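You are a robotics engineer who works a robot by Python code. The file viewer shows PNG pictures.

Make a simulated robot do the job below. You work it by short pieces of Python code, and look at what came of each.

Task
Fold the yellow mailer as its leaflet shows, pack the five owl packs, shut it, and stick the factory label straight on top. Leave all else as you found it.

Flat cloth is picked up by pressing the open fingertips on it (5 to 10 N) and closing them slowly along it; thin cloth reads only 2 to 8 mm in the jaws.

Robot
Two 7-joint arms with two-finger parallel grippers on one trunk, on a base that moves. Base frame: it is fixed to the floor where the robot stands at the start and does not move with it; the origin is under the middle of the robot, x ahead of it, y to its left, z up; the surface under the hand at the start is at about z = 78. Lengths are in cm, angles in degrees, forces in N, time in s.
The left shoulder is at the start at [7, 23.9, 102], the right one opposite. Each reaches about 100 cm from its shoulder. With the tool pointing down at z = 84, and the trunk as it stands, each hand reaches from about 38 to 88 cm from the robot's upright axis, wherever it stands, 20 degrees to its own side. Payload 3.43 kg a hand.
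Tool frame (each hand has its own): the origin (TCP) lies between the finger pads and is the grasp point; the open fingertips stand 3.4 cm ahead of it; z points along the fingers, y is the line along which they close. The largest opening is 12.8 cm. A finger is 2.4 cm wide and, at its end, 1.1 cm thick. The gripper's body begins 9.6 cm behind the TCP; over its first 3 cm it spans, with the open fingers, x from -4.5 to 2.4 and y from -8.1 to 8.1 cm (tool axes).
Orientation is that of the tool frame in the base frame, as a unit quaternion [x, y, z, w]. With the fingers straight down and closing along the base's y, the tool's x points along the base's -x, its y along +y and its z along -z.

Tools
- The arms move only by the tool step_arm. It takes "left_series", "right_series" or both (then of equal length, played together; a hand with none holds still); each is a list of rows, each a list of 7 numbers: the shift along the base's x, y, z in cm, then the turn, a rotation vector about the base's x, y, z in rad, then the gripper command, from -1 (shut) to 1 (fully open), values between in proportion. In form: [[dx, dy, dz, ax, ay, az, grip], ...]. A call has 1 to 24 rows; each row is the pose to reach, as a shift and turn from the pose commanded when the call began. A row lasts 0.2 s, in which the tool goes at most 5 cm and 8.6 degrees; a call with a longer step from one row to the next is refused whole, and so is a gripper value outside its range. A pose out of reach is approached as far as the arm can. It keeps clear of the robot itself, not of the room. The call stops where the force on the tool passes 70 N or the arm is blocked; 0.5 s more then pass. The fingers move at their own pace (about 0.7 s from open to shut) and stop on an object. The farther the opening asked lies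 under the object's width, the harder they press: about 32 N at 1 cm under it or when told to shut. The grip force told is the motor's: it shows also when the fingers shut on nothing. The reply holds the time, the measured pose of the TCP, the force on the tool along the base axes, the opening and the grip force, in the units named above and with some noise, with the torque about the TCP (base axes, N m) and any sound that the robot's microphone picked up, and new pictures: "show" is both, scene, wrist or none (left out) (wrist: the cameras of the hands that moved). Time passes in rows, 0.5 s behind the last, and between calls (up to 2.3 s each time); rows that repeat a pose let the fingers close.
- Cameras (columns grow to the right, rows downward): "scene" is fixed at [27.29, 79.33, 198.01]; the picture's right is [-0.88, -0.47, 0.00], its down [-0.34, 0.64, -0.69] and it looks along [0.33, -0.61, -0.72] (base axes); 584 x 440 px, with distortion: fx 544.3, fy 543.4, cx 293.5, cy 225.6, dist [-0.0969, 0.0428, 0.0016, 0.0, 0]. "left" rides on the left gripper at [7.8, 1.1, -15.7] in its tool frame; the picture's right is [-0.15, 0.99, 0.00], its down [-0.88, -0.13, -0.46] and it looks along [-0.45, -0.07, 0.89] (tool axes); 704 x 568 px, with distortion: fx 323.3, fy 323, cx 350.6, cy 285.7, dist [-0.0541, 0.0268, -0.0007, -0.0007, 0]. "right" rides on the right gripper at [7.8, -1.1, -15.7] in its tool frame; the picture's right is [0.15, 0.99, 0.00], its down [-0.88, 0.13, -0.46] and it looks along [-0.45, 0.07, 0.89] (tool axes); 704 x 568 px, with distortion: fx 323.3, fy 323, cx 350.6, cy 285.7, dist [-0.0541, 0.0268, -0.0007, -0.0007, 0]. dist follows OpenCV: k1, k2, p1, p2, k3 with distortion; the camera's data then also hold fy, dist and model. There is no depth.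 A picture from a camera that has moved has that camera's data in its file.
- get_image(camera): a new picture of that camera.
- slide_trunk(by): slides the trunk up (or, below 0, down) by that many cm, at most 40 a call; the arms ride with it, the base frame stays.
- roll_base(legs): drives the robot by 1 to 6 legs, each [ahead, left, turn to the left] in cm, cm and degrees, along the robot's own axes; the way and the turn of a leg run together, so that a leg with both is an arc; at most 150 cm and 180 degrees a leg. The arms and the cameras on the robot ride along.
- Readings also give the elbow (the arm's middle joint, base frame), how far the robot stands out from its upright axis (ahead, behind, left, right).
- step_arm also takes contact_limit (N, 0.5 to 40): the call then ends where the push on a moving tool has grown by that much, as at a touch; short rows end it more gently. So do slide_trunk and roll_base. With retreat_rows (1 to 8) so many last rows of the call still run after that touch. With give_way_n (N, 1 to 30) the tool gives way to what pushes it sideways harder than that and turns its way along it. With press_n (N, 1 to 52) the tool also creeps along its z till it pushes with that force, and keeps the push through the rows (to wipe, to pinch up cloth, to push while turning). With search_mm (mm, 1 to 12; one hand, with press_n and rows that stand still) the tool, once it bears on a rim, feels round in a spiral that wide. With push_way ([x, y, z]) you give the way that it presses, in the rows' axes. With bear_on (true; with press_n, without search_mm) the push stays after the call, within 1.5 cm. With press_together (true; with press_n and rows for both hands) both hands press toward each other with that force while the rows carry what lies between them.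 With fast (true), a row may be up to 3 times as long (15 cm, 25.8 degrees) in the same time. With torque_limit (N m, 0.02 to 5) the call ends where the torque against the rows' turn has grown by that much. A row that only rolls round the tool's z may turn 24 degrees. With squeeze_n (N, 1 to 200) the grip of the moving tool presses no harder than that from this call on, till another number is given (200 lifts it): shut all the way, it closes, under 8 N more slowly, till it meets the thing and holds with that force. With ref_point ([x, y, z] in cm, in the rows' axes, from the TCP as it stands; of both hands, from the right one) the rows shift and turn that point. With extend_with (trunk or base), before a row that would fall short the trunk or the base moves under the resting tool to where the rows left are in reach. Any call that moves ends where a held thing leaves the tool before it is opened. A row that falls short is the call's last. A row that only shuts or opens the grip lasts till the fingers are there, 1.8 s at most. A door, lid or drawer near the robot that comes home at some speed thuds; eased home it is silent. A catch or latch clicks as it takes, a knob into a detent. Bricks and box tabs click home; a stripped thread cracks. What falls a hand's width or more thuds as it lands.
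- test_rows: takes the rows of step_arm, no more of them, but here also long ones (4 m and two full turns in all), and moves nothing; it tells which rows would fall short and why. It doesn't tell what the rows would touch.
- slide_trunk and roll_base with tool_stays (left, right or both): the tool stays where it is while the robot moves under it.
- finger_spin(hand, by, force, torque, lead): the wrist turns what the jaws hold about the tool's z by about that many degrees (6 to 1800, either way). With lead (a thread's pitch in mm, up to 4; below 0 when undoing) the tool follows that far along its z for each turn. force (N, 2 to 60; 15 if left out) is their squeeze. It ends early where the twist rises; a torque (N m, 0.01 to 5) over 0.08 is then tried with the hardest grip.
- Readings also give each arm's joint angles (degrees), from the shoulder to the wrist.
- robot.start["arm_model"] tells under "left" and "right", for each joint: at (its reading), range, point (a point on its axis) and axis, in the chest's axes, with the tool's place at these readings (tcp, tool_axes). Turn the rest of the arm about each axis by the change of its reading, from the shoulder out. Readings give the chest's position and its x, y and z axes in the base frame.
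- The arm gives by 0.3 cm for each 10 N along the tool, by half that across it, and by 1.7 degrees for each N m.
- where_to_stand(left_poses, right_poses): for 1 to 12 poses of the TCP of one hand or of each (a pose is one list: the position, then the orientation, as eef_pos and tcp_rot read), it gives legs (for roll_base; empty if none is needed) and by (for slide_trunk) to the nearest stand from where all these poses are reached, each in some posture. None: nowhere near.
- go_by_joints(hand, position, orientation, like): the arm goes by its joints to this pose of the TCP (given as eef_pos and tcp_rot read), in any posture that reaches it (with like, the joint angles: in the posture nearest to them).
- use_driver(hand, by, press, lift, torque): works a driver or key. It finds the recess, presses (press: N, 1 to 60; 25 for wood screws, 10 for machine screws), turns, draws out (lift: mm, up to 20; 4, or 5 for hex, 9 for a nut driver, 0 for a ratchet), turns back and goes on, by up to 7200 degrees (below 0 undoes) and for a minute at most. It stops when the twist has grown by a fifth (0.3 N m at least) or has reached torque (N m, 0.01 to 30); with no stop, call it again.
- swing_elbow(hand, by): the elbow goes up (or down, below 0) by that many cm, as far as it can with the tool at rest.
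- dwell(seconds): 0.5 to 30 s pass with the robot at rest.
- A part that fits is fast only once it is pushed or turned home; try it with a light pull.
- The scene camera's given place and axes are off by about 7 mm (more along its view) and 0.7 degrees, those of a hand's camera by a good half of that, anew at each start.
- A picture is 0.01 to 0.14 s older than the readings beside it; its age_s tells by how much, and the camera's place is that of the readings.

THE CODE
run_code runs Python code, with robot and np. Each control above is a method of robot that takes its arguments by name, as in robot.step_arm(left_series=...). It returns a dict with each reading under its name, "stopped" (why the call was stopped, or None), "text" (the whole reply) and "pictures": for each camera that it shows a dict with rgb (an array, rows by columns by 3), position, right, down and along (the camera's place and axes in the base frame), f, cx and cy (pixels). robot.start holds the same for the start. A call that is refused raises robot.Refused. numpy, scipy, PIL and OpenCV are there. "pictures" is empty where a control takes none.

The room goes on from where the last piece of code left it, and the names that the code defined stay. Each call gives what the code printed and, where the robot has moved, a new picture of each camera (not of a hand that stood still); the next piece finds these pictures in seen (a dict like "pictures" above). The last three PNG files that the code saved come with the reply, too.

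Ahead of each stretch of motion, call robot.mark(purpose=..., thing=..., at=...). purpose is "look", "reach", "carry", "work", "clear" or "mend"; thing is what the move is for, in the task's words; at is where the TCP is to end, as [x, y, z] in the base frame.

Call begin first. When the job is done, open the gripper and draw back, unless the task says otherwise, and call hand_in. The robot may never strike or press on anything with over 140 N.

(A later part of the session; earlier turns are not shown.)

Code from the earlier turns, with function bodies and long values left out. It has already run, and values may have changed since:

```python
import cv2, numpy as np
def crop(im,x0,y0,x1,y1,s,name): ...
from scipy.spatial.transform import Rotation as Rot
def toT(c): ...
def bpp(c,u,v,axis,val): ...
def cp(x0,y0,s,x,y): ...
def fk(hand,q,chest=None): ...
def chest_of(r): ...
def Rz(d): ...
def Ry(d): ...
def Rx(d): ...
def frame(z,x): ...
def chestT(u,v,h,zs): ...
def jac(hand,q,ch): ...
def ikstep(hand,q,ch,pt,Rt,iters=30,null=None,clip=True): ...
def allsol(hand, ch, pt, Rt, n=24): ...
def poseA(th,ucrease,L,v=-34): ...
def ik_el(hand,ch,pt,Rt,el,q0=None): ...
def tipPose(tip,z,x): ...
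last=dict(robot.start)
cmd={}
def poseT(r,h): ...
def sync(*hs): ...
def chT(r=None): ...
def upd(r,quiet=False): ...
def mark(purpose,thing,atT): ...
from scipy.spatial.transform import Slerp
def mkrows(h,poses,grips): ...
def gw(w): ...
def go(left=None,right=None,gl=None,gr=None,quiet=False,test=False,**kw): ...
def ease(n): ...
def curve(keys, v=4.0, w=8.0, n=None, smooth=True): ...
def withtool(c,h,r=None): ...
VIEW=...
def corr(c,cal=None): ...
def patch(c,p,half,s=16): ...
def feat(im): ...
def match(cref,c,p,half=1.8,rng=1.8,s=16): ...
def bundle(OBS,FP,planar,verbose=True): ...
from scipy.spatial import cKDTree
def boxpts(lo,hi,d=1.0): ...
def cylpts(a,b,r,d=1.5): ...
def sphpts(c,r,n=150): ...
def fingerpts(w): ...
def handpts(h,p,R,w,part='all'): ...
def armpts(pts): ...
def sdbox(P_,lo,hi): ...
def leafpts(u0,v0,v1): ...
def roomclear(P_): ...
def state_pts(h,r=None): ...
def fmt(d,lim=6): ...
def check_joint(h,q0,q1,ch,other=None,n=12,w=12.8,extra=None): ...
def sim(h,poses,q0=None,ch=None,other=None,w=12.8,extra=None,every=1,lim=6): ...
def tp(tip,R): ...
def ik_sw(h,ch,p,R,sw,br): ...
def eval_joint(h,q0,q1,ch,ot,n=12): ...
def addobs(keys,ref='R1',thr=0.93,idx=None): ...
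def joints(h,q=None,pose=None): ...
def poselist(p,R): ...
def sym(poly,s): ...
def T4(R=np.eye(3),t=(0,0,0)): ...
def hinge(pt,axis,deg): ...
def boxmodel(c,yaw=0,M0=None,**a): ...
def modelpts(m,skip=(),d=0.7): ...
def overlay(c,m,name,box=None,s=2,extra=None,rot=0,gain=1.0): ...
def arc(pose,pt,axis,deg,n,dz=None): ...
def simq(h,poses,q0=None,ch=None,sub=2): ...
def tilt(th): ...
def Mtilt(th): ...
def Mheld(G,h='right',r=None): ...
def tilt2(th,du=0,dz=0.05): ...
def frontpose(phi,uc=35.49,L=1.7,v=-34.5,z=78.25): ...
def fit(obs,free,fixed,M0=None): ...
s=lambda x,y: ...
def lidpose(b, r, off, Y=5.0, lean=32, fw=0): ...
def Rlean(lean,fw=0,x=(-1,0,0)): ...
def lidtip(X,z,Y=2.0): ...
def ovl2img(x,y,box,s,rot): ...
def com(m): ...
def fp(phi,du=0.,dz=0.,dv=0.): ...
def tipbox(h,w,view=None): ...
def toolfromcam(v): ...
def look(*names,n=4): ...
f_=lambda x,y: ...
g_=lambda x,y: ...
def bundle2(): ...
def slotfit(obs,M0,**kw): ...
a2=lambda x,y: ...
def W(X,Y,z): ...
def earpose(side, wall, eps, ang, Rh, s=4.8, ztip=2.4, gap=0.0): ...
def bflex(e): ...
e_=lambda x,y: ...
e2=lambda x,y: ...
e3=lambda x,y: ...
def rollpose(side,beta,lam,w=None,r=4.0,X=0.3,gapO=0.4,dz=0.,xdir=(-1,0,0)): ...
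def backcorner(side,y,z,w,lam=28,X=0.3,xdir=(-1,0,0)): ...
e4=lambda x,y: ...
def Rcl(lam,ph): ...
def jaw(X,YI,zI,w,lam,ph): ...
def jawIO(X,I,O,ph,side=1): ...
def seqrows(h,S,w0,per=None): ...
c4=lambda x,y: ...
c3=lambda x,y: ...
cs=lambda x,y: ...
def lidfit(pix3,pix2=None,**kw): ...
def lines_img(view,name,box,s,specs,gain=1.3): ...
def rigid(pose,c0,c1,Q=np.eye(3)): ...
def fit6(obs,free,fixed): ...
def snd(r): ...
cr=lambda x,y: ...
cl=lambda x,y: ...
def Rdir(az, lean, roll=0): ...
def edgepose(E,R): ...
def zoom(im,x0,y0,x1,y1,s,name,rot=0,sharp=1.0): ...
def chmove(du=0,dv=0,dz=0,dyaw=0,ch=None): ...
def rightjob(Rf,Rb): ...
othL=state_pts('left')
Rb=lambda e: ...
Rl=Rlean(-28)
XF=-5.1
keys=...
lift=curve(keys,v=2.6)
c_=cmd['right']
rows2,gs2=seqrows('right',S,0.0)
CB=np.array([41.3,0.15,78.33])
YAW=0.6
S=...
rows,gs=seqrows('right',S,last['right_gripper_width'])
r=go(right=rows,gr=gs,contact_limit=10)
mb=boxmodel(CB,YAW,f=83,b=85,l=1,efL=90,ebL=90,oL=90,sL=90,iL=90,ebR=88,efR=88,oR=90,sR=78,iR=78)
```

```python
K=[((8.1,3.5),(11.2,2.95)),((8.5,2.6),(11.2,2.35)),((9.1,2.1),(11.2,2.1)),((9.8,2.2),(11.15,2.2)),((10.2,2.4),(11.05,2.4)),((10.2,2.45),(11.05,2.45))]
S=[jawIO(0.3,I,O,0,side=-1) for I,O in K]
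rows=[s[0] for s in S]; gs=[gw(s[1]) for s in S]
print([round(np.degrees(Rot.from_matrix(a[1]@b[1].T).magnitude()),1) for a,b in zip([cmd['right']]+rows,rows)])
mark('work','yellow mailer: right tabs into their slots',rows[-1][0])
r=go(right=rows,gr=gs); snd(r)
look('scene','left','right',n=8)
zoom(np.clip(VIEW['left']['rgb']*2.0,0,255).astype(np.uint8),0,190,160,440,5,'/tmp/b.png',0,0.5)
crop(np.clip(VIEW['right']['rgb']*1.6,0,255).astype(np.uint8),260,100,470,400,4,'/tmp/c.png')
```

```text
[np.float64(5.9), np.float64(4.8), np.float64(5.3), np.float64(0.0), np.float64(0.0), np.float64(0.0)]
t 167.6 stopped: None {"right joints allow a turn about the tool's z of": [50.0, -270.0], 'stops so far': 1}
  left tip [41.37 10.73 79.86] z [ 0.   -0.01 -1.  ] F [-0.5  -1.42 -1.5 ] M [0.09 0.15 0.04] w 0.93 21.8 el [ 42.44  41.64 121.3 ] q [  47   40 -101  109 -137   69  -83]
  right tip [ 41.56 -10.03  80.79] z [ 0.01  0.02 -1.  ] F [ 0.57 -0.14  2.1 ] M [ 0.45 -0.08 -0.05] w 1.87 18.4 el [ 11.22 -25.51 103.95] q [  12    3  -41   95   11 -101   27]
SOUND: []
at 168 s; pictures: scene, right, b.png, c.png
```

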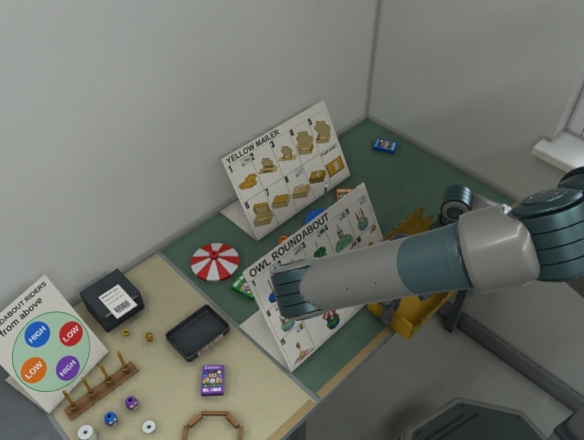

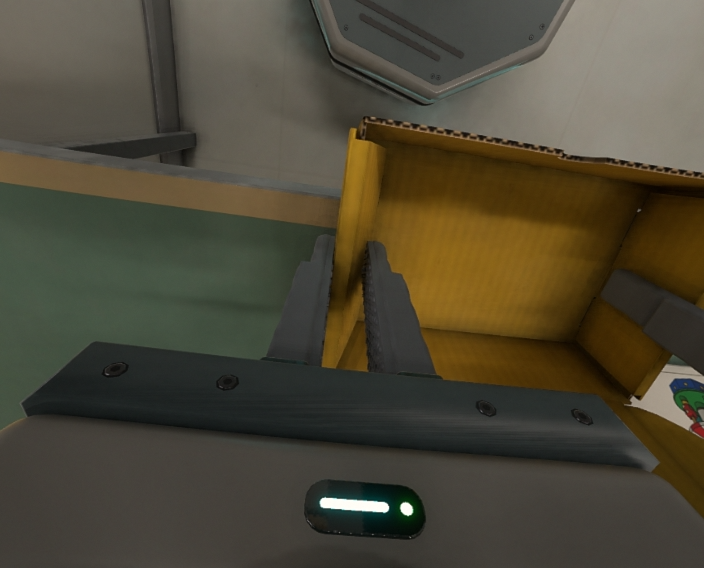

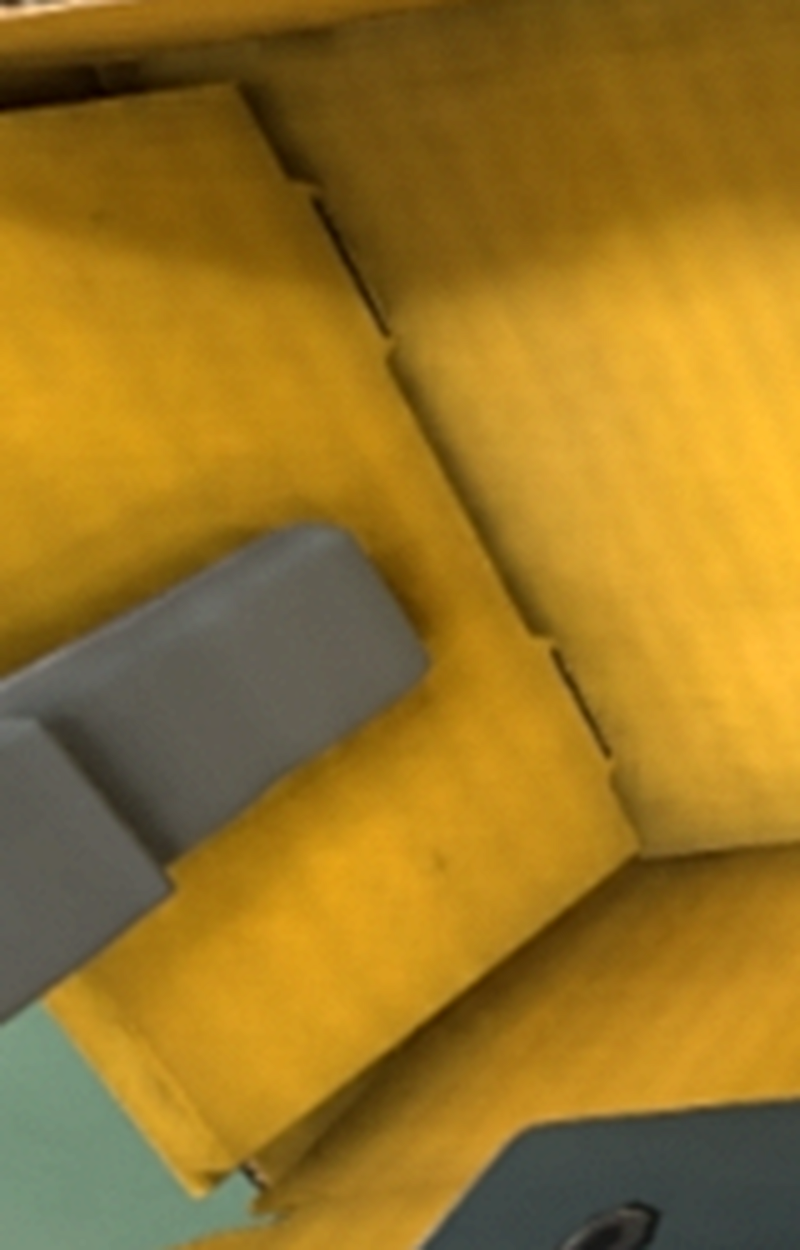

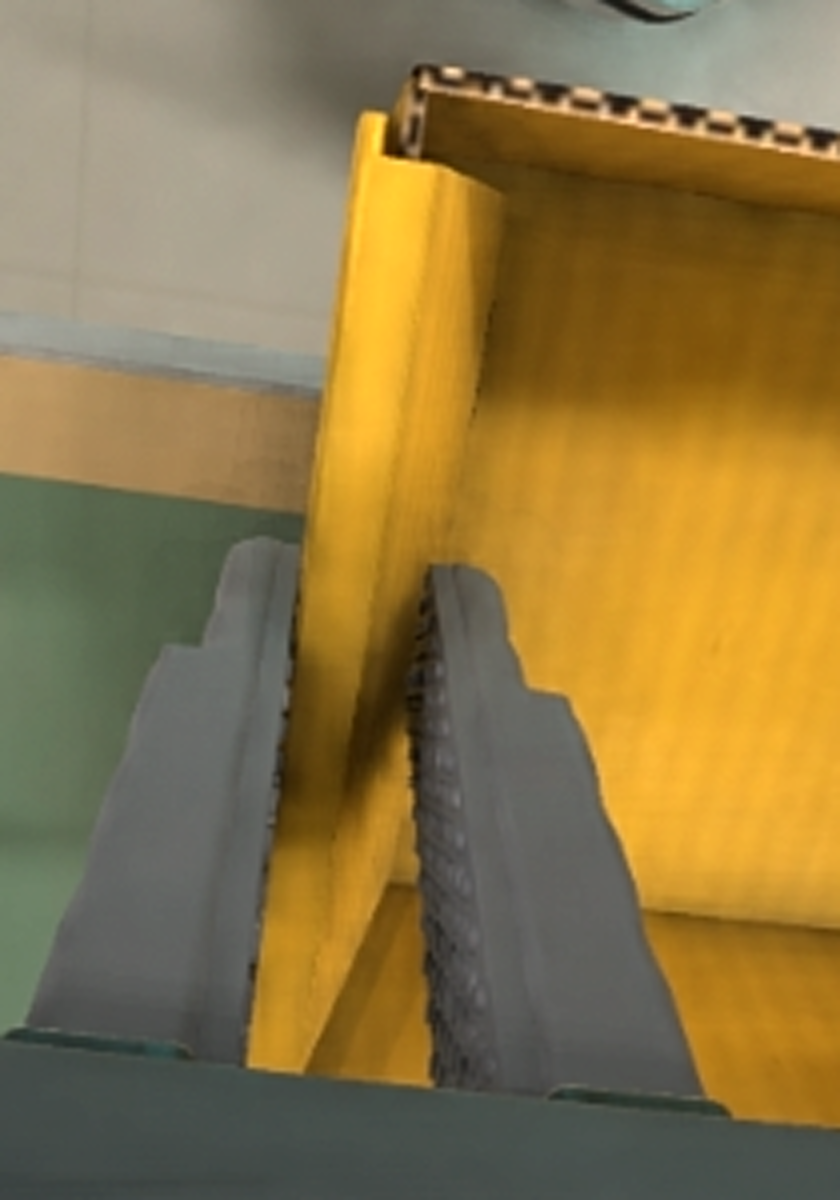

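```python
P0=cmd['right']; piv=np.array([41.5,-10.9,78.3])
def leanabout(P,deg,dv=0,dz=0):
    Q=Rx(deg); return (piv+Q@(P[0]+[0,dv,0]-piv)+[0,0,dz],Q@P[1])
print(leanabout(P0,4)[1][:,2])
rows=[leanabout(P0,3,-0.1),leanabout(P0,5,-0.3),leanabout(P0,5,-0.42),leanabout(P0,2.5,-0.42),leanabout(P0,0.5,-0.42,-0.2),leanabout(P0,0.5,-0.42,-0.55),leanabout(P0,0.5,-0.42,-0.9)]
mark('work','yellow mailer: right tabs into their slots',rows[-1][0])
r=go(right=rows,gr=gw(0.85),squeeze_n=200); snd(r)
look('scene','left','right',n=8)
zoom(np.clip(VIEW['left']['rgb']*2.0,0,255).astype(np.uint8),0,190,160,440,5,'/tmp/b.png',0,0.5)
crop(np.clip(VIEW['right']['rgb']*1.6,0,255).astype(np.uint8),260,100,470,400,4,'/tmp/c.png')
```

```text
[ 0.    0.07 -1.  ]
t 169.6 stopped: None {"right joints allow a turn about the tool's z of": [50.0, -270.0], 'stops so far': 1}
  left tip [41.31 10.47 79.75] z [-0.01 -0.01 -1.  ] F [ 1.03 -2.93 -1.5 ] M [0.19 0.54 0.25] w 0.94 21.9 el [ 42.41  41.31 121.28] q [  47   39 -101  109 -136   68  -83]
  right tip [ 41.76 -10.22  80.68] z [-0.    0.02 -1.  ] F [-4.8   2.26 18.4 ] M [0.1  0.12 0.06] w 1.24 11.4 el [ 10.98 -25.64 104.23] q [  13    3  -40   94   12 -101   26]
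SOUND: []
at 170 s; pictures: scene, right, b.png, c.png
```

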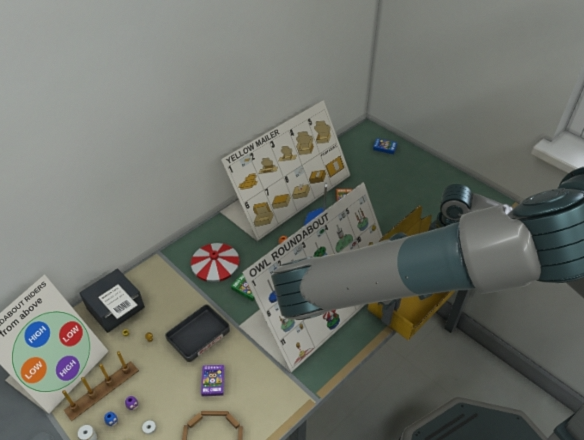

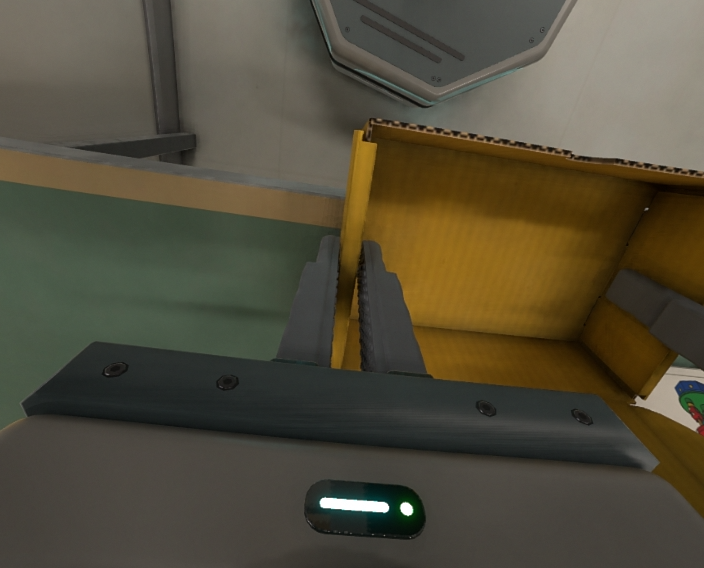

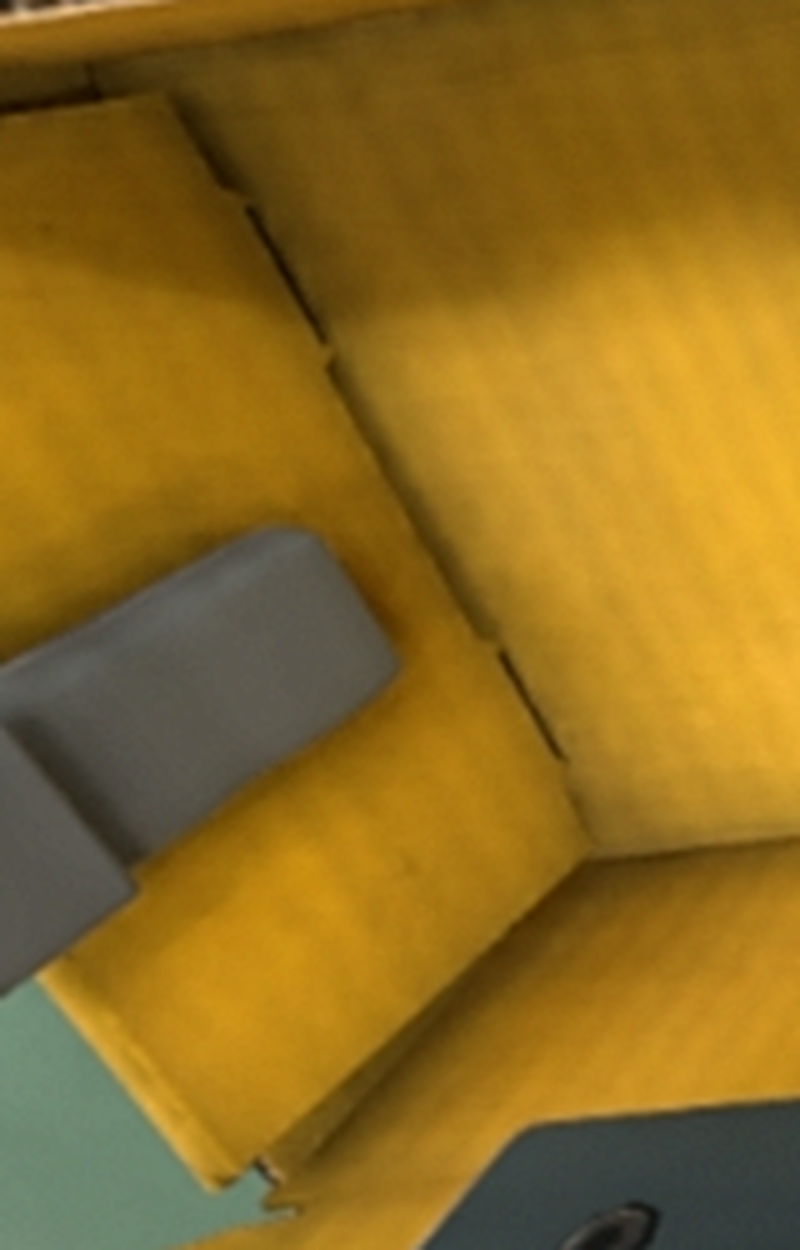

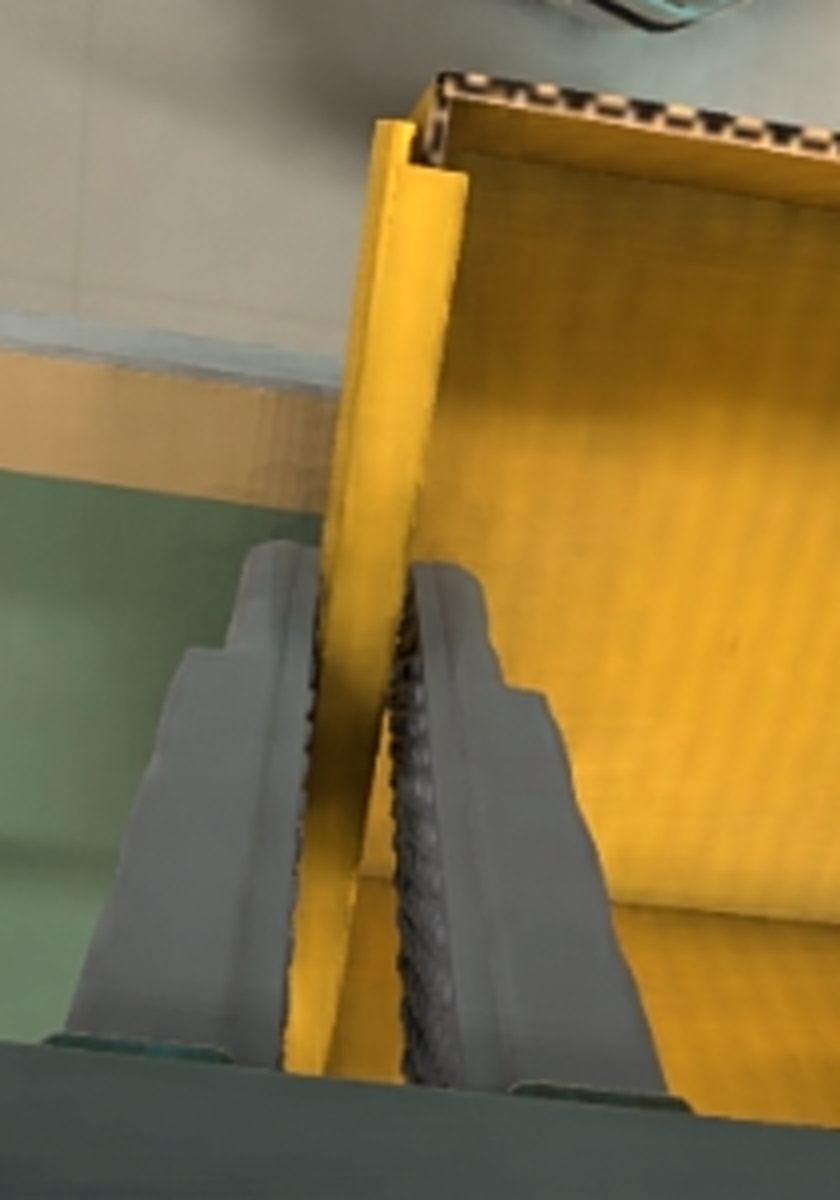

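```python
P0=cmd['right']
rows=[(P0[0]+[-0.05,dv_,-dz_],P0[1]) for dv_,dz_ in ((-0.05,0),(-0.1,0),(-0.1,0.05),(-0.1,0.1),(-0.1,0.2),(-0.1,0.35),(-0.1,0.5))]
mark('work','yellow mailer: right tabs into their slots',rows[-1][0])
r=go(right=rows,gr=[gw(0.4)]*3+[gw(0.85)]); snd(r)
look('scene','left','right',n=8)
zoom(np.clip(VIEW['left']['rgb']*2.0,0,255).astype(np.uint8),0,190,160,440,5,'/tmp/b.png',0,0.5)
crop(np.clip(VIEW['right']['rgb']*1.6,0,255).astype(np.uint8),260,100,470,400,4,'/tmp/c.png')
```

```text
t 171.9 stopped: None {"right joints allow a turn about the tool's z of": [50.0, -270.0], 'stops so far': 1}
  left tip [41.37 10.51 79.8 ] z [ 0.   -0.01 -1.  ] F [ 0.96 -3.05 -0.5 ] M [0.17 0.2  0.18] w 0.93 21.4 el [ 42.59  41.51 121.11] q [  47   39 -101  109 -137   69  -83]
  right tip [ 41.58 -10.41  79.75] z [-0.    0.02 -1.  ] F [-0.92  3.59  8.4 ] M [-0.02  0.06 -0.02] w 1.0 5.5 el [ 10.86 -25.49 103.96] q [  12    3  -40   93   11 -100   26]
SOUND: []
at 172 s; pictures: scene, right, b.png, c.png
```

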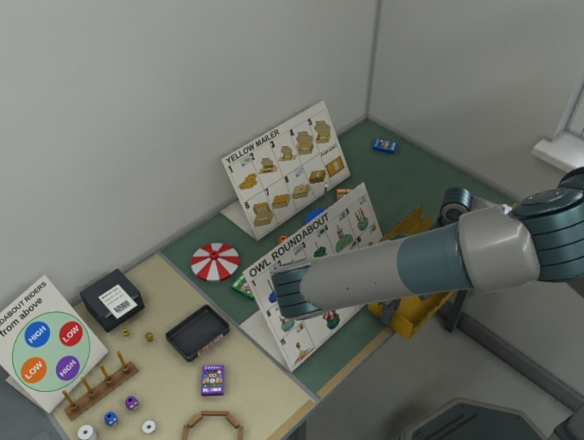

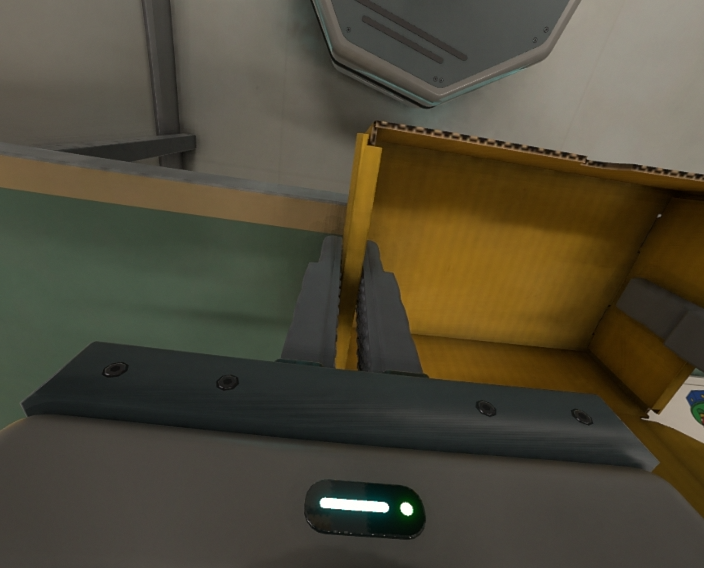

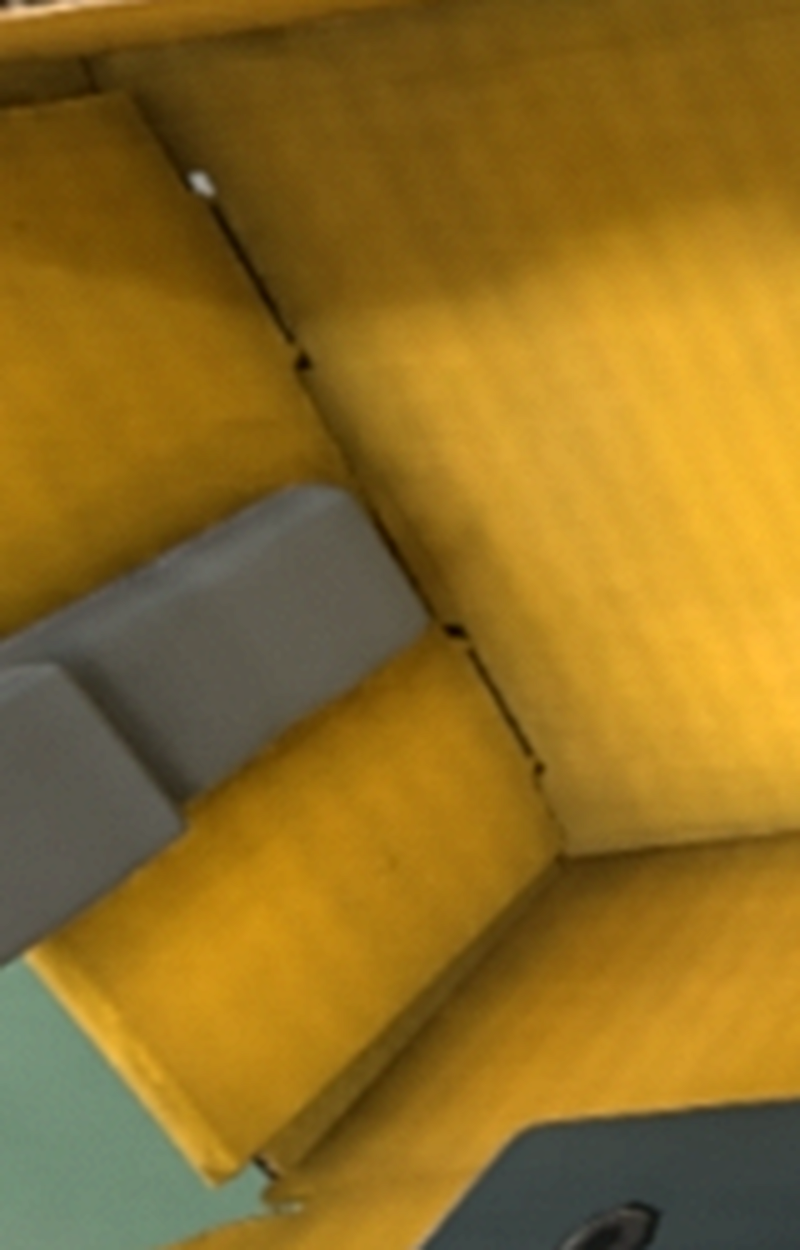

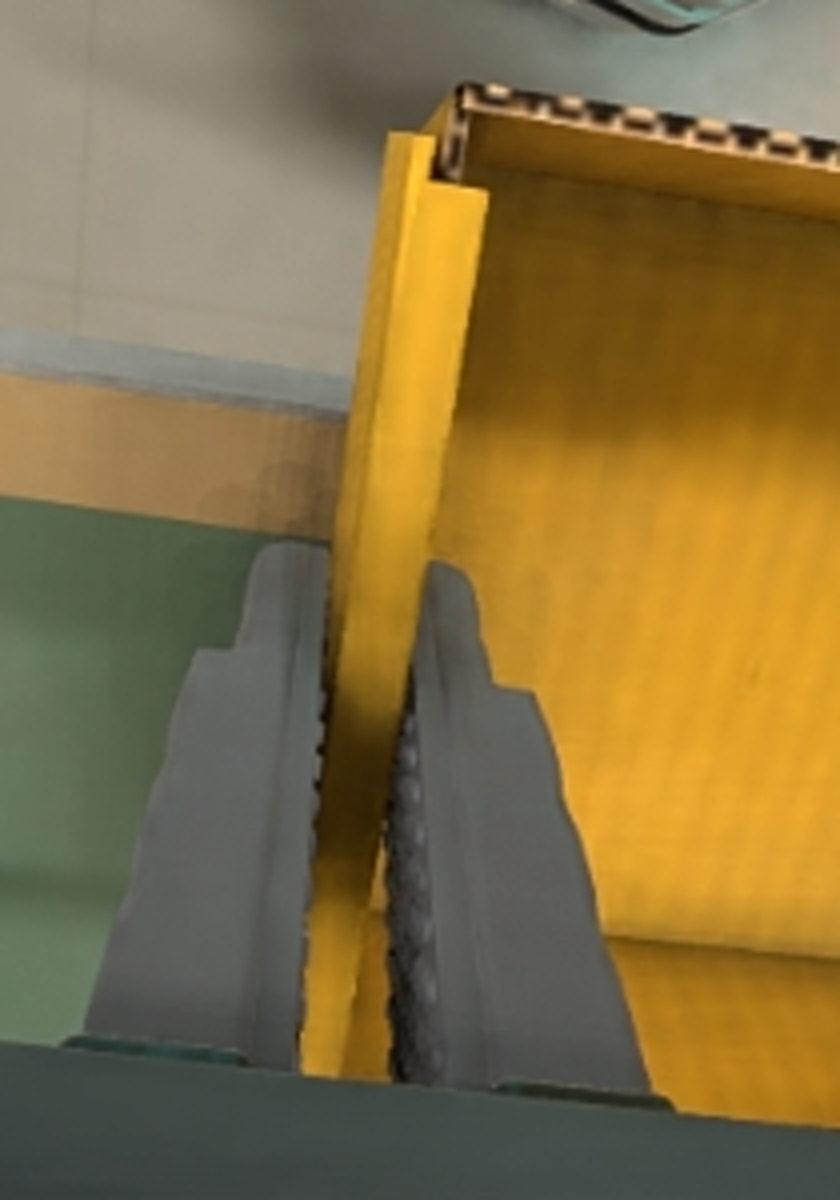

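```python
CB=np.array([41.25,0.05,78.33]); YAW=0.4
othR=state_pts('right'); tR=cKDTree(othR)
mb=boxmodel(CB,YAW,f=83,b=85,l=1,efL=90,ebL=90,oL=90,sL=90,iL=90,efR=90,ebR=90,oR=90,sR=90,iR=90); tB=cKDTree(modelpts(mb))
L0=cmd['left']
print([ (np.round(x)) for x in robot.start['arm_model']['left']['range']])
for az,lean,roll in ((126,58,-8),(126,58,172),(115,58,-12),(140,58,0),(140,50,10),(150,55,15),(126,66,-8),(126,66,172),(140,62,180)):
    Rp=Rdir(az,lean,roll); y=Rp[:,1]*np.sign(-Rp[1,1]); sg=1 if Rp[2,0]<0 else -1
    ps=tp(W(-4.1,-10.3,6.6)-sg*1.2*Rp[:,0],Rp)
    path=curve([L0,(L0[0]+[0,0,6],L0[1]),(ps[0]+[-1,4,3],Rp),ps])
    els,qs,es=simq('left',path,sub=1); pts=fk('left',qs[-1],chT())[2]
    bd=np.concatenate([handpts('left',*ps,0,'body'),armpts(pts)]); fg=handpts('left',*ps,0,'fingers')
    print(az,lean,roll,len(path),'R',round(tR.query(bd)[0].min(),1),round(tR.query(fg)[0].min(),1),'box',round(tB.query(bd)[0].min(),1),'slope',round(np.degrees(np.arctan2(y[2],-y[1]))),'el',np.round(els[-1]),'q',np.round(qs[-1]),round(es.max(),2))
```

```text
[array([-66., 170.]), array([-23., 147.]), array([-147.,  147.]), array([  2., 144.]), array([-164.,  164.]), array([-115.,  115.]), array([-172.,  172.])]
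126 58 -8 13 R 3.4 1.4 box 5.6 slope 10 el [ 12.  39. 105.] q [  -9.   23.  -43.  109. -162.   28. -171.] 10.7
126 58 172 22 R 4.5 1.4 box 3.7 slope 10 el [ -1.  30. 105.] q [ -22.    6.  -26.  110. -164.   32.  -17.] 0.01
115 58 -12 14 R 2.4 1.4 box 4.4 slope 19 el [ 13.  40. 106.] q [  -7.   25.  -47.  109. -164.   28. -172.] 3.48
140 58 0 13 R 3.2 1.5 box 6.2 slope 0 el [ 44.  29. 118.] q [  48.   21. -105.  114. -163.   71. -102.] 12.0
140 50 10 13 R 1.7 1.5 box 8.5 slope -11 el [ 45.  27. 118.] q [  50.   20. -106.  113. -158.   73. -110.] 10.06
150 55 15 13 R 1.1 1.7 box 8.5 slope -16 el [ 44.  23. 117.] q [  49.   13. -106.  112. -160.   88. -101.] 11.37
126 66 -8 14 R 4.8 1.5 box 3.8 slope 11 el [ 26.  43. 110.] q [  12.   36.  -68.  106. -163.   20. -141.] 21.21
126 66 172 22 R 5.6 1.5 box 1.8 slope 11 el [  2.  34. 105.] q [ -21.   12.  -32.  105. -164.   17.  -11.] 0.0
140 62 180 22 R 5.5 1.6 box 3.7 slope 0 el [ -9.  20. 108.] q [ -31.  -11.  -16.  107. -163.   21.  -39.] 0.02
at 172 s; pictures: none, as the robot has not moved
```

```python
res=[]; q0=np.array(last['left_joint angles']); ch=chT()
up6=(L0[0]+[0,0,6.3],L0[1]); _,q6,_=simq('left',[up6]); q6=q6[-1]
for az in (95,105,115,125,135,150,165,180):
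  for lean in (35,42,50,58):
    for roll in range(-180,180,20):
        Rp=Rdir(az,lean,roll)
        ang=np.degrees(Rot.from_matrix(Rp@L0[1].T).magnitude())
        if ang>125: continue
        cs_=np.array([[sx*1.0,sy*0.9,0] for sx in(1,-1) for sy in (1,-1)])@Rp.T; low=cs_[cs_[:,2].argmin()]
        ps=tp(W(-4.3,-10.25,6.5)-low,Rp)
        bd=handpts('left',*ps,0,'body'); c1=tR.query(bd)[0].min(); c2=tB.query(bd)[0].min(); c3=tR.query(handpts('left',*ps,0,'fingers'))[0].min()
        if c1<1.8 or c2<1.5 or c3<0.9: continue
        path=curve([up6,(ps[0]+[0,2,2],Rp)],v=5,w=10)+[ps]
        els,qs,es=simq('left',path,q0=q6,sub=1)
        res.append((az,lean,roll,round(ang),round(c1,1),round(c2,1),round(c3,1),round(es.max(),2),np.round(els[-1]),np.round(qs[-1]),np.round(qs[:,4].min())))
for x in sorted(res,key=lambda x:-x[-1]+100*x[7])[:25]: print(*x)
```

```text
95 58 160 124 2.2 4.4 1.5 0.0 [ 24.  43. 109.] [   9.   33.  -60.  105. -131.   25.   -9.] -131.0
105 58 -180 115 2.5 4.1 1.2 0.0 [ 20.  42. 107.] [   2.   31.  -55.  107. -150.   25.  -12.] -150.0
105 58 -40 67 2.1 4.3 1.7 0.0 [ 21.  42. 108.] [   4.   32.  -59.  108. -157.   24. -144.] -159.0
125 58 -100 72 2.7 3.5 2.4 0.0 [ -4.  27. 106.] [ -25.    1.  -22.  110. -157.   34. -118.] -160.0
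105 58 -20 78 1.9 3.4 2.2 0.0 [ 21.  43. 108.] [   4.   32.  -60.  108. -160.   24. -161.] -163.0
125 50 -160 113 2.1 6.6 1.5 0.0 [ -4.  22. 105.] [ -24.   -6.  -17.  113. -163.   49.  -59.] -163.0
115 50 -180 121 1.8 5.9 1.1 0.0 [ 11.  37. 105.] [  -8.   20.  -41.  112. -164.   43.   -9.] -164.0
115 58 -180 124 3.2 4.1 1.1 0.0 [ 12.  40. 106.] [  -8.   24.  -45.  109. -164.   28.   -6.] -164.0
115 58 -160 107 2.2 4.4 1.5 0.0 [ 12.  39. 105.] [  -9.   23.  -44.  109. -164.   29.  -28.] -164.0
115 58 -140 92 2.1 4.1 1.6 0.0 [ 11.  39. 105.] [  -9.   23.  -44.  109. -164.   29.  -48.] -164.0
115 58 -40 62 3.2 2.7 1.6 0.0 [  9.  38. 105.] [ -12.   20.  -40.  109. -159.   30. -155.] -164.0
125 58 -140 99 2.7 5.2 1.7 0.0 [ -0.  31. 105.] [ -22.    7.  -27.  110. -164.   32.  -64.] -164.0
125 58 -120 85 2.9 4.6 1.9 0.0 [ -1.  30. 105.] [ -22.    6.  -27.  110. -164.   32.  -86.] -164.0
125 58 -80 62 2.0 1.8 1.2 0.0 [ -1.  30. 105.] [ -22.    6.  -25.  110. -160.   33. -130.] -164.0
135 58 -160 124 4.0 5.8 1.6 0.01 [ -8.  21. 107.] [ -29.   -8.  -16.  110. -163.   31.  -58.] -163.0
135 58 -140 107 3.5 6.3 1.8 0.02 [ -8.  20. 108.] [ -30.  -11.  -15.  110. -162.   31.  -82.] -162.0
135 58 -120 92 3.9 6.1 1.9 0.01 [ -8.  20. 108.] [ -30.  -11.  -15.  110. -162.   31. -102.] -164.0
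115 58 -120 78 1.9 3.0 2.0 0.02 [ 10.  39. 105.] [ -10.   22.  -43.  109. -163.   29.  -70.] -164.0
125 58 -160 115 3.0 5.1 1.6 0.02 [  0.  31. 105.] [ -22.    7.  -27.  110. -163.   32.  -44.] -164.0
135 50 -160 121 2.4 7.1 1.4 0.41 [ -9.  12. 110.] [ -30.  -22.   -6.  113. -163.   45.  -73.] -163.0
150 58 -140 119 2.5 7.8 2.0 1.14 [-12.  13. 111.] [ -35.  -21.  -11.  106. -164.   19.  -85.] -164.0
180 58 20 61 1.9 10.5 1.9 1.16 [ 39.   5. 119.] [  53.  -13. -142.   96. -161.  114.  -45.] -162.0
135 58 -100 78 2.6 5.4 2.3 1.22 [-11.  13. 111.] [ -33.  -22.   -5.  109. -149.   36. -146.] -164.0
165 58 0 60 2.7 8.7 2.2 2.9 [ 41.   5. 121.] [  56.  -13. -143.  101. -163.  108.  -33.] -163.0
165 58 20 67 2.6 9.5 1.7 3.39 [ 42.   6. 120.] [  56.  -10. -141.  102. -163.  109.  -54.] -163.0
at 172 s; pictures: none, as the robot has not moved
```

```python
CBh=CB.copy(); R0=poseT(last,'right')
def search(c,ch=None):
    global CB
    ch=ch or chT(); CB=np.array(c,float); dlt=CB-CBh
    Rn=(R0[0]+dlt,R0[1]); _,qr,_=simq('right',curve([R0,Rn]),ch=ch,sub=1)
    tR_=cKDTree(np.concatenate([handpts('right',*Rn,1),armpts(fk('right',qr[-1],ch)[2])]))
    tB_=cKDTree(modelpts(boxmodel(CB,YAW,f=83,b=85,l=1,efL=90,ebL=90,oL=90,sL=90,iL=90,efR=90,ebR=90,oR=90,sR=90,iR=90)))
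    res=[]
    for az in (100,112,126,140):
      for lean in (50,58):
        for roll in (-180,-160,-140,-120,-100,-60,-40,-20,-8,10,160):
            Rp=Rdir(az,lean,roll); ang=np.degrees(Rot.from_matrix(Rp@L0[1].T).magnitude())
            cs_=np.array([[sx*1.0,sy*0.9,0] for sx in(1,-1) for sy in (1,-1)])@Rp.T; low=cs_[cs_[:,2].argmin()]
            ps=tp(W(-4.3,-10.25,6.5)-low,Rp)
            bd=handpts('left',*ps,0,'body'); c1=tR_.query(bd)[0].min(); c2=tB_.query(bd)[0].min(); c3=tR_.query(handpts('left',*ps,0,'fingers'))[0].min()
            if c1<1.8 or c2<1.5 or c3<0.9: continue
            path=curve([up6,(ps[0]+[0,2,2],Rp)],v=5,w=10)+[ps]
            els,qs,es=simq('left',path,q0=q6,ch=ch,sub=1)
            res.append((az,lean,roll,round(ang),round(c1,1),round(c2,1),round(c3,1),round(es.max(),2),np.round(els[-1]),np.round(qs[-1]),np.round(qs[:,4].min())))
    CB=CBh.copy()
    for x in sorted(res,key=lambda x:-x[-1]+100*x[7])[:10]: print(*x)
search([52,-24,78.33])
```

```text
100 58 -180 111 2.1 4.2 1.0 0.0 [ 32.  18. 108.] [  27.    3.  -62.   69. -132.   25.  -27.] -135.0
100 58 160 128 2.6 4.1 2.1 0.0 [ 30.  18. 107.] [  24.    1.  -58.   71. -136.   28.   -8.] -138.0
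112 58 -180 121 3.0 4.1 1.2 0.0 [ 25.  16. 105.] [  17.   -2.  -52.   74. -160.   28.   -9.] -160.0
112 58 160 138 3.7 3.2 2.1 0.0 [ 22.  15. 105.] [  14.   -4.  -48.   74. -161.   30.    6.] -161.0
112 58 -160 105 2.0 4.3 1.5 0.0 [ 26.  17. 106.] [  19.   -1.  -56.   74. -163.   28.  -21.] -163.0
112 58 -140 90 1.9 3.7 1.6 0.02 [ 25.  16. 105.] [  17.   -2.  -52.   74. -162.   29.  -46.] -162.0
112 58 -40 64 2.8 3.2 1.7 0.39 [ 21.  14. 105.] [  12.   -7.  -42.   74. -158.   32. -162.] -164.0
126 58 -180 133 2.8 4.1 1.1 1.19 [ 10.   6. 107.] [  -0.  -23.  -18.   74. -164.   29.  -43.] -164.0
126 58 -140 100 2.6 5.3 1.7 1.43 [ 10.   6. 106.] [  -0.  -23.  -19.   74. -164.   28.  -82.] -164.0
126 58 160 150 3.6 2.3 2.1 1.95 [ 12.   8. 106.] [   2.  -19.  -25.   74. -164.   27.  -15.] -164.0
at 172 s; pictures: none, as the robot has not moved
```

```python
def cornerpose(E,Rp):
    cs_=np.array([[sx*1.1,sy*1.0,-0.1] for sx in(1,-1) for sy in (1,-1)])@Rp.T; low=cs_[cs_[:,2].argmin()]
    return tp(np.array(E)-low,Rp)
for az,lean,roll in ((105,58,-40),(103,60,-40),(103,60,-33),(106,61,-36),(102,62,-30),(100,62,-36),(104,63,-25),(104,65,-20)):
    Rp=Rdir(az,lean,roll); ps=cornerpose(W(-4.3,-10.3,6.3),Rp)
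    bd=handpts('left',*ps,0,'body'); c1=tR.query(bd)[0].min(); c2=tB.query(bd)[0].min(); c3=tR.query(handpts('left',*ps,0,'fingers'))[0].min()
    path=curve([up6,(ps[0]+[0,2,2],Rp)],v=5,w=8)+[ps]; els,qs,es=simq('left',path,q0=q6,sub=1)
    print(az,lean,roll,round(c1,1),round(c2,1),round(c3,1),round(es.max(),2),np.round(els[-1]),np.round(qs[-1]),np.round(qs[:,4].min()))
Rp=Rdir(103,60,-37); pre=cornerpose(W(-4.3,-10.3,7.7),Rp)
sl=Slerp([0,1],Rot.from_matrix([L0[1],Rp]))
keys=[L0,(L0[0]+[0,0,5.6],L0[1]),tp(W(-2.0,5.0,9.8),sl(0.35).as_matrix()),tp(W(-3.8,-3.5,10.0),sl(0.8).as_matrix()),pre]
path=[L0]+curve(keys,v=3.6,w=7.8)
q=sim('left',path,other=othR,extra=modelpts(mb),w=0.5,lim=4)
go(left=path,gl=gw(2.5),test=True)
```

```text
105 58 -40 1.9 4.3 1.7 0.01 [ 22.  42. 108.] [   6.   32.  -61.  107. -160.   23. -139.] -162.0
103 60 -40 2.0 4.2 1.7 0.01 [ 24.  43. 109.] [   9.   34.  -66.  106. -160.   18. -137.] -161.0
103 60 -33 2.0 4.1 1.9 0.0 [ 24.  43. 109.] [  10.   34.  -67.  106. -163.   18. -140.] -163.0
106 61 -36 2.5 3.9 1.8 0.0 [ 19.  42. 107.] [   1.   31.  -56.  106. -155.   20. -152.] -161.0
102 62 -30 2.2 3.1 2.0 0.01 [ 24.  43. 109.] [  10.   35.  -67.  104. -159.   14. -148.] -162.0
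100 62 -36 2.0 3.3 1.8 0.01 [ 27.  43. 111.] [  15.   36.  -73.  104. -164.   12. -134.] -164.0
104 63 -25 2.6 2.9 2.1 0.0 [ 21.  43. 108.] [   4.   32.  -60.  104. -151.   15. -165.] -162.0
104 65 -20 2.9 2.0 2.3 0.01 [ 21.  43. 108.] [   4.   33.  -61.  103. -151.   11. -170.] -162.0
0 tip [41.29 10.52 79.67] el [ 42.  41. 121.] q [  47   39 -101  108 -137   68  -84]  {'table': 1.6, 'box': 0.1}
1 tip [41.29 10.52 81.62] el [ 43.  42. 122.] q [  48   40 -101  111 -136   70  -83]  {'table': 3.6, 'box': 0.1}
2 tip [41.29 10.52 85.16] el [ 43.  42. 123.] q [  51   41 -100  116 -134   74  -82]  {'box': 0.6}
3 tip [41.04  9.55 86.54] el [ 43.  44. 124.] q [  50   44 -100  121 -140   70  -82]  {'box': 1.8}
4 tip [40.2   7.66 87.52] el [ 42.  45. 124.] q [  49   45 -100  124 -147   67  -83]  {'box': 2.9}
5 tip [39.36  5.54 88.07] el [ 41.  46. 123.] q [  47   45 -101  126 -155   63  -83]  {}
6 tip [38.85  3.68 88.22] el [ 40.  46. 122.] q [  44   46 -101  127 -162   58  -84]  {}
7 tip [38.37  1.84 88.3 ] el [ 29.  49. 115.] q [  18   45  -70  126 -162   57 -109]  {}
8 tip [37.93 -0.14 88.33] el [ 23.  48. 112.] q [   5   42  -56  124 -160   51 -125]  {'other': 3.1}
9 tip [37.58 -2.41 88.34] el [ 22.  48. 112.] q [   5   41  -58  121 -161   42 -129]  {'other': 2.5}
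10 tip [37.33 -5.49 88.16] el [ 23.  47. 111.] q [   6   40  -60  117 -161   32 -134]  {'other': 2.2, 'box': 3.8}
11 tip [37.14 -9.13 87.6 ] el [ 23.  45. 110.] q [   8   36  -63  111 -161   25 -138]  {'other': 1.5, 'box': 2.7}
12 tip [ 37.07 -11.12  87.26] el [ 24.  43. 109.] q [   9   35  -65  108 -161   20 -139]  {'other': 1.6, 'box': 1.2}
test: every row is in reach
at 172 s; pictures: scene
```

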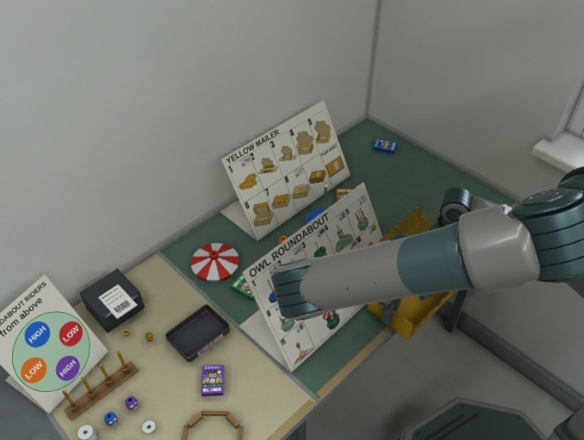

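```python
mark('reach','yellow mailer: top of the right wall',pre[0])
r=go(left=path,gl=[gw(2.4)]*4+[gw(1.0),-1],squeeze_n=200); snd(r)
look('scene','left','right',n=6)
crop(np.clip(VIEW['right']['rgb']*1.6,0,255).astype(np.uint8),260,100,470,400,4,'/tmp/c.png')
overlay(VIEW['left'],mb,'/tmp/b.png',box=(150,60,550,400),s=3,gain=1.6)
```

```text
t 175.7 stopped: None {"left joints allow a turn about the tool's z of": [30.0, -210.0], 'stops so far': 1}
  left tip [ 37.19 -11.14  87.56] z [ 0.19 -0.85 -0.5 ] F [ 0.12 -0.7  -0.1 ] M [-0.03  0.01 -0.02] w 0.0 24.8 el [ 22.06  43.07 108.52] q [   6   34  -61  109 -154   22 -148]
  right tip [ 41.64 -10.65  79.49] z [-0.    0.02 -1.  ] F [-0.05  0.51  3.2 ] M [-0.06  0.05  0.  ] w 0.95 3.7 el [ 10.94 -26.09 104.06] q [ 12   3 -40  92  11 -99  26]
SOUND: []
at 176 s; pictures: scene, left, c.png, b.png
```

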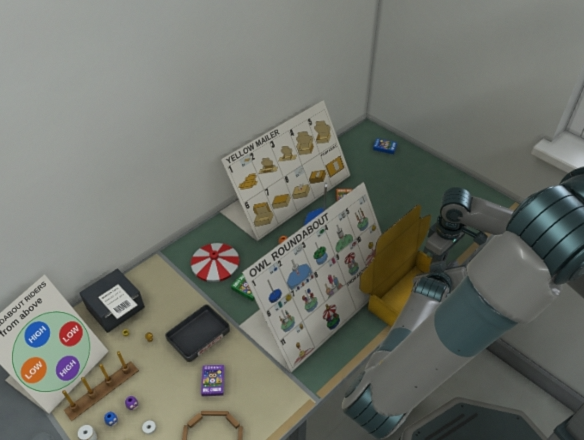

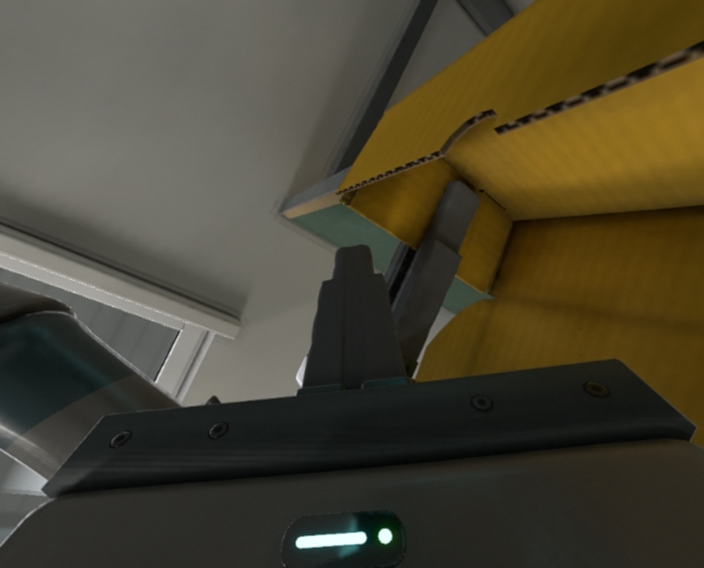

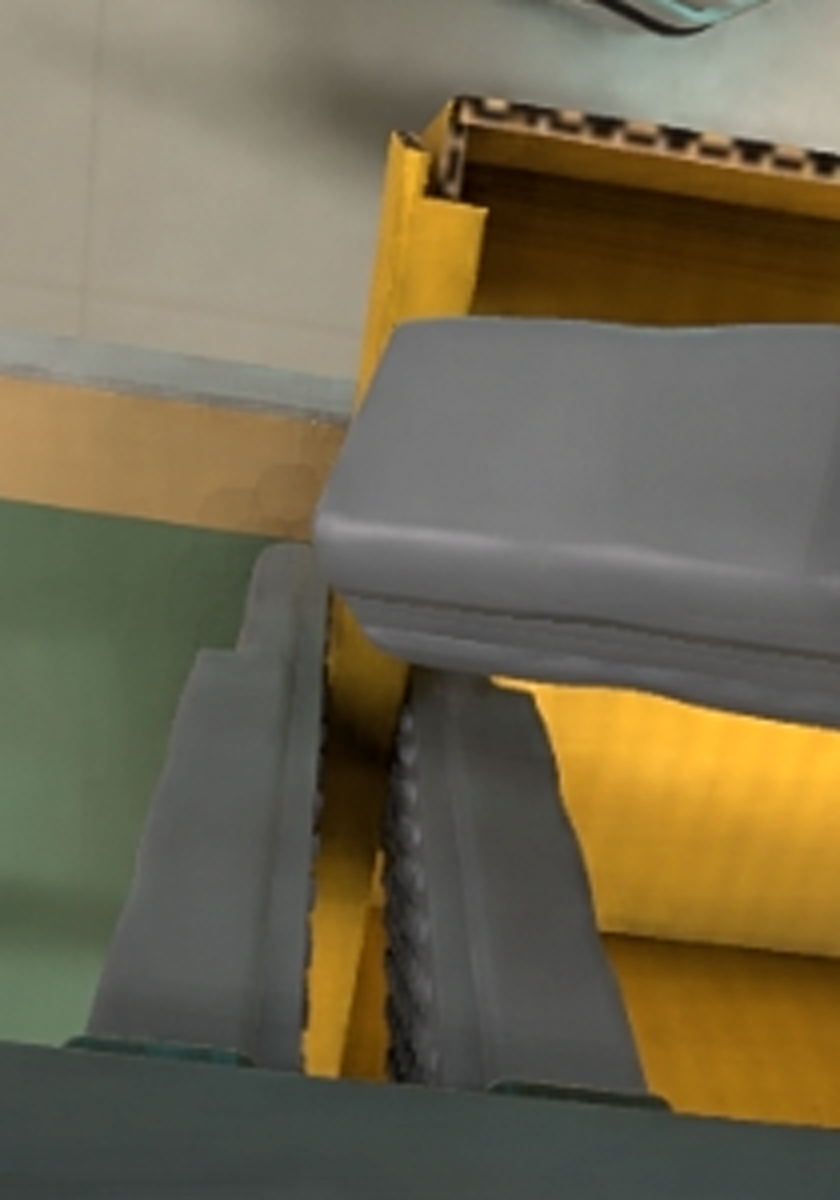

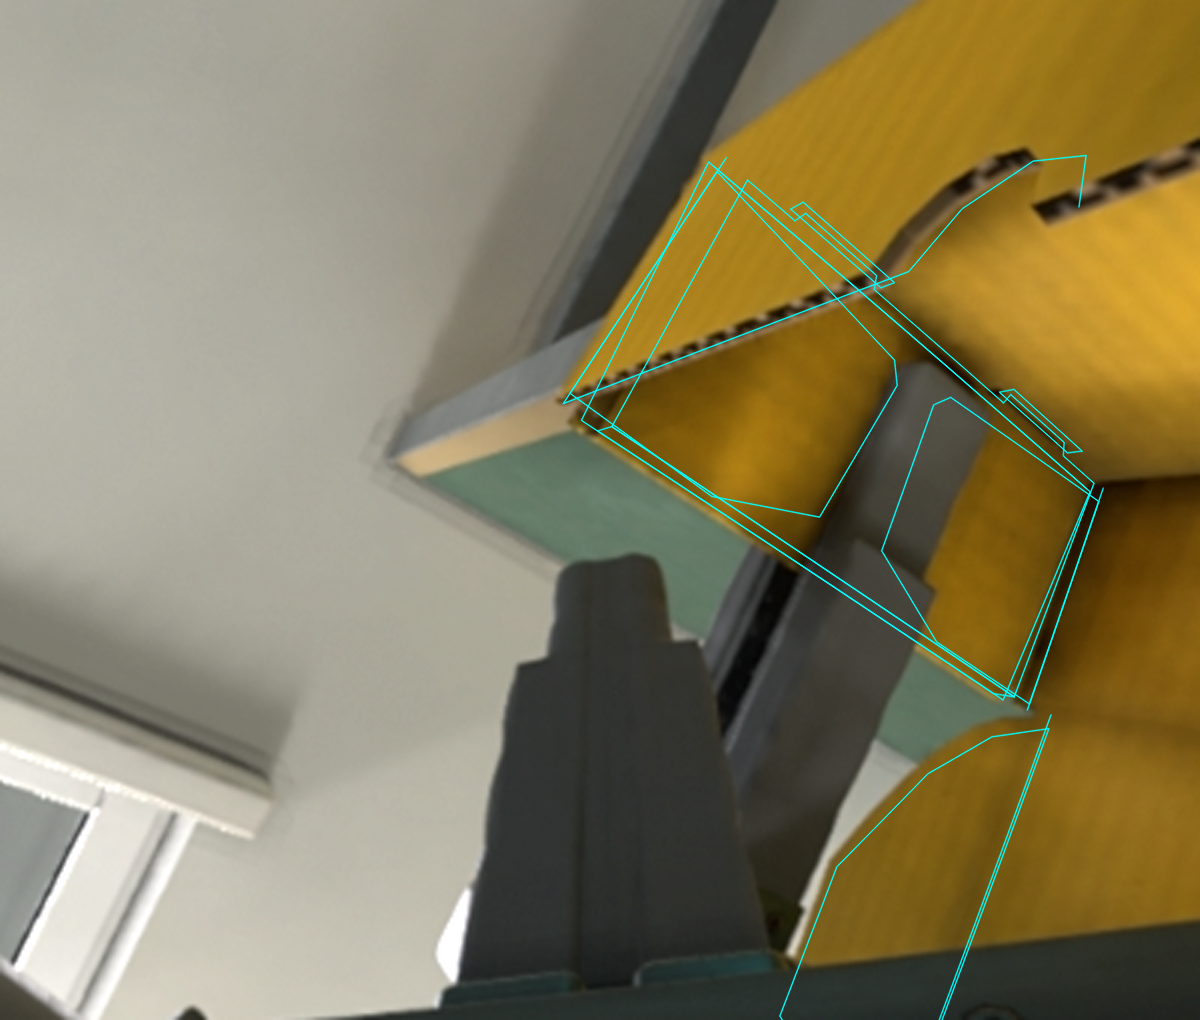

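```python
p,R=poseT(last,'left'); tipc=np.array([[sx*1.2,sy*1.1,3.4] for sx,sy in ((1,1),(1,-1),(-1,-1),(-1,1))])@R.T+p
print(tipc)
pr,Rr_=poseT(last,'right'); vt=(pr+3.4*Rr_[:,2])[1]-0.1
wall=np.array([[34.9,vt-.49,84.65],[47.6,vt-.49,84.65],[47.6,vt+.49,84.65],[34.9,vt+.49,84.65]])
overlay(VIEW['right'],{'t':tipc,'w':wall,'s':tipc-[0,0,tipc[:,2].min()-84.65]},'/tmp/c.png',box=(320,130,420,280),s=8,gain=1.5)
```

```text
[[ 37.15 -10.32  86.15]
 [ 35.6  -11.36  87.31]
 [ 37.23 -11.95  88.96]
 [ 38.78 -10.92  87.8 ]]
at 176 s; pictures: c.png
```

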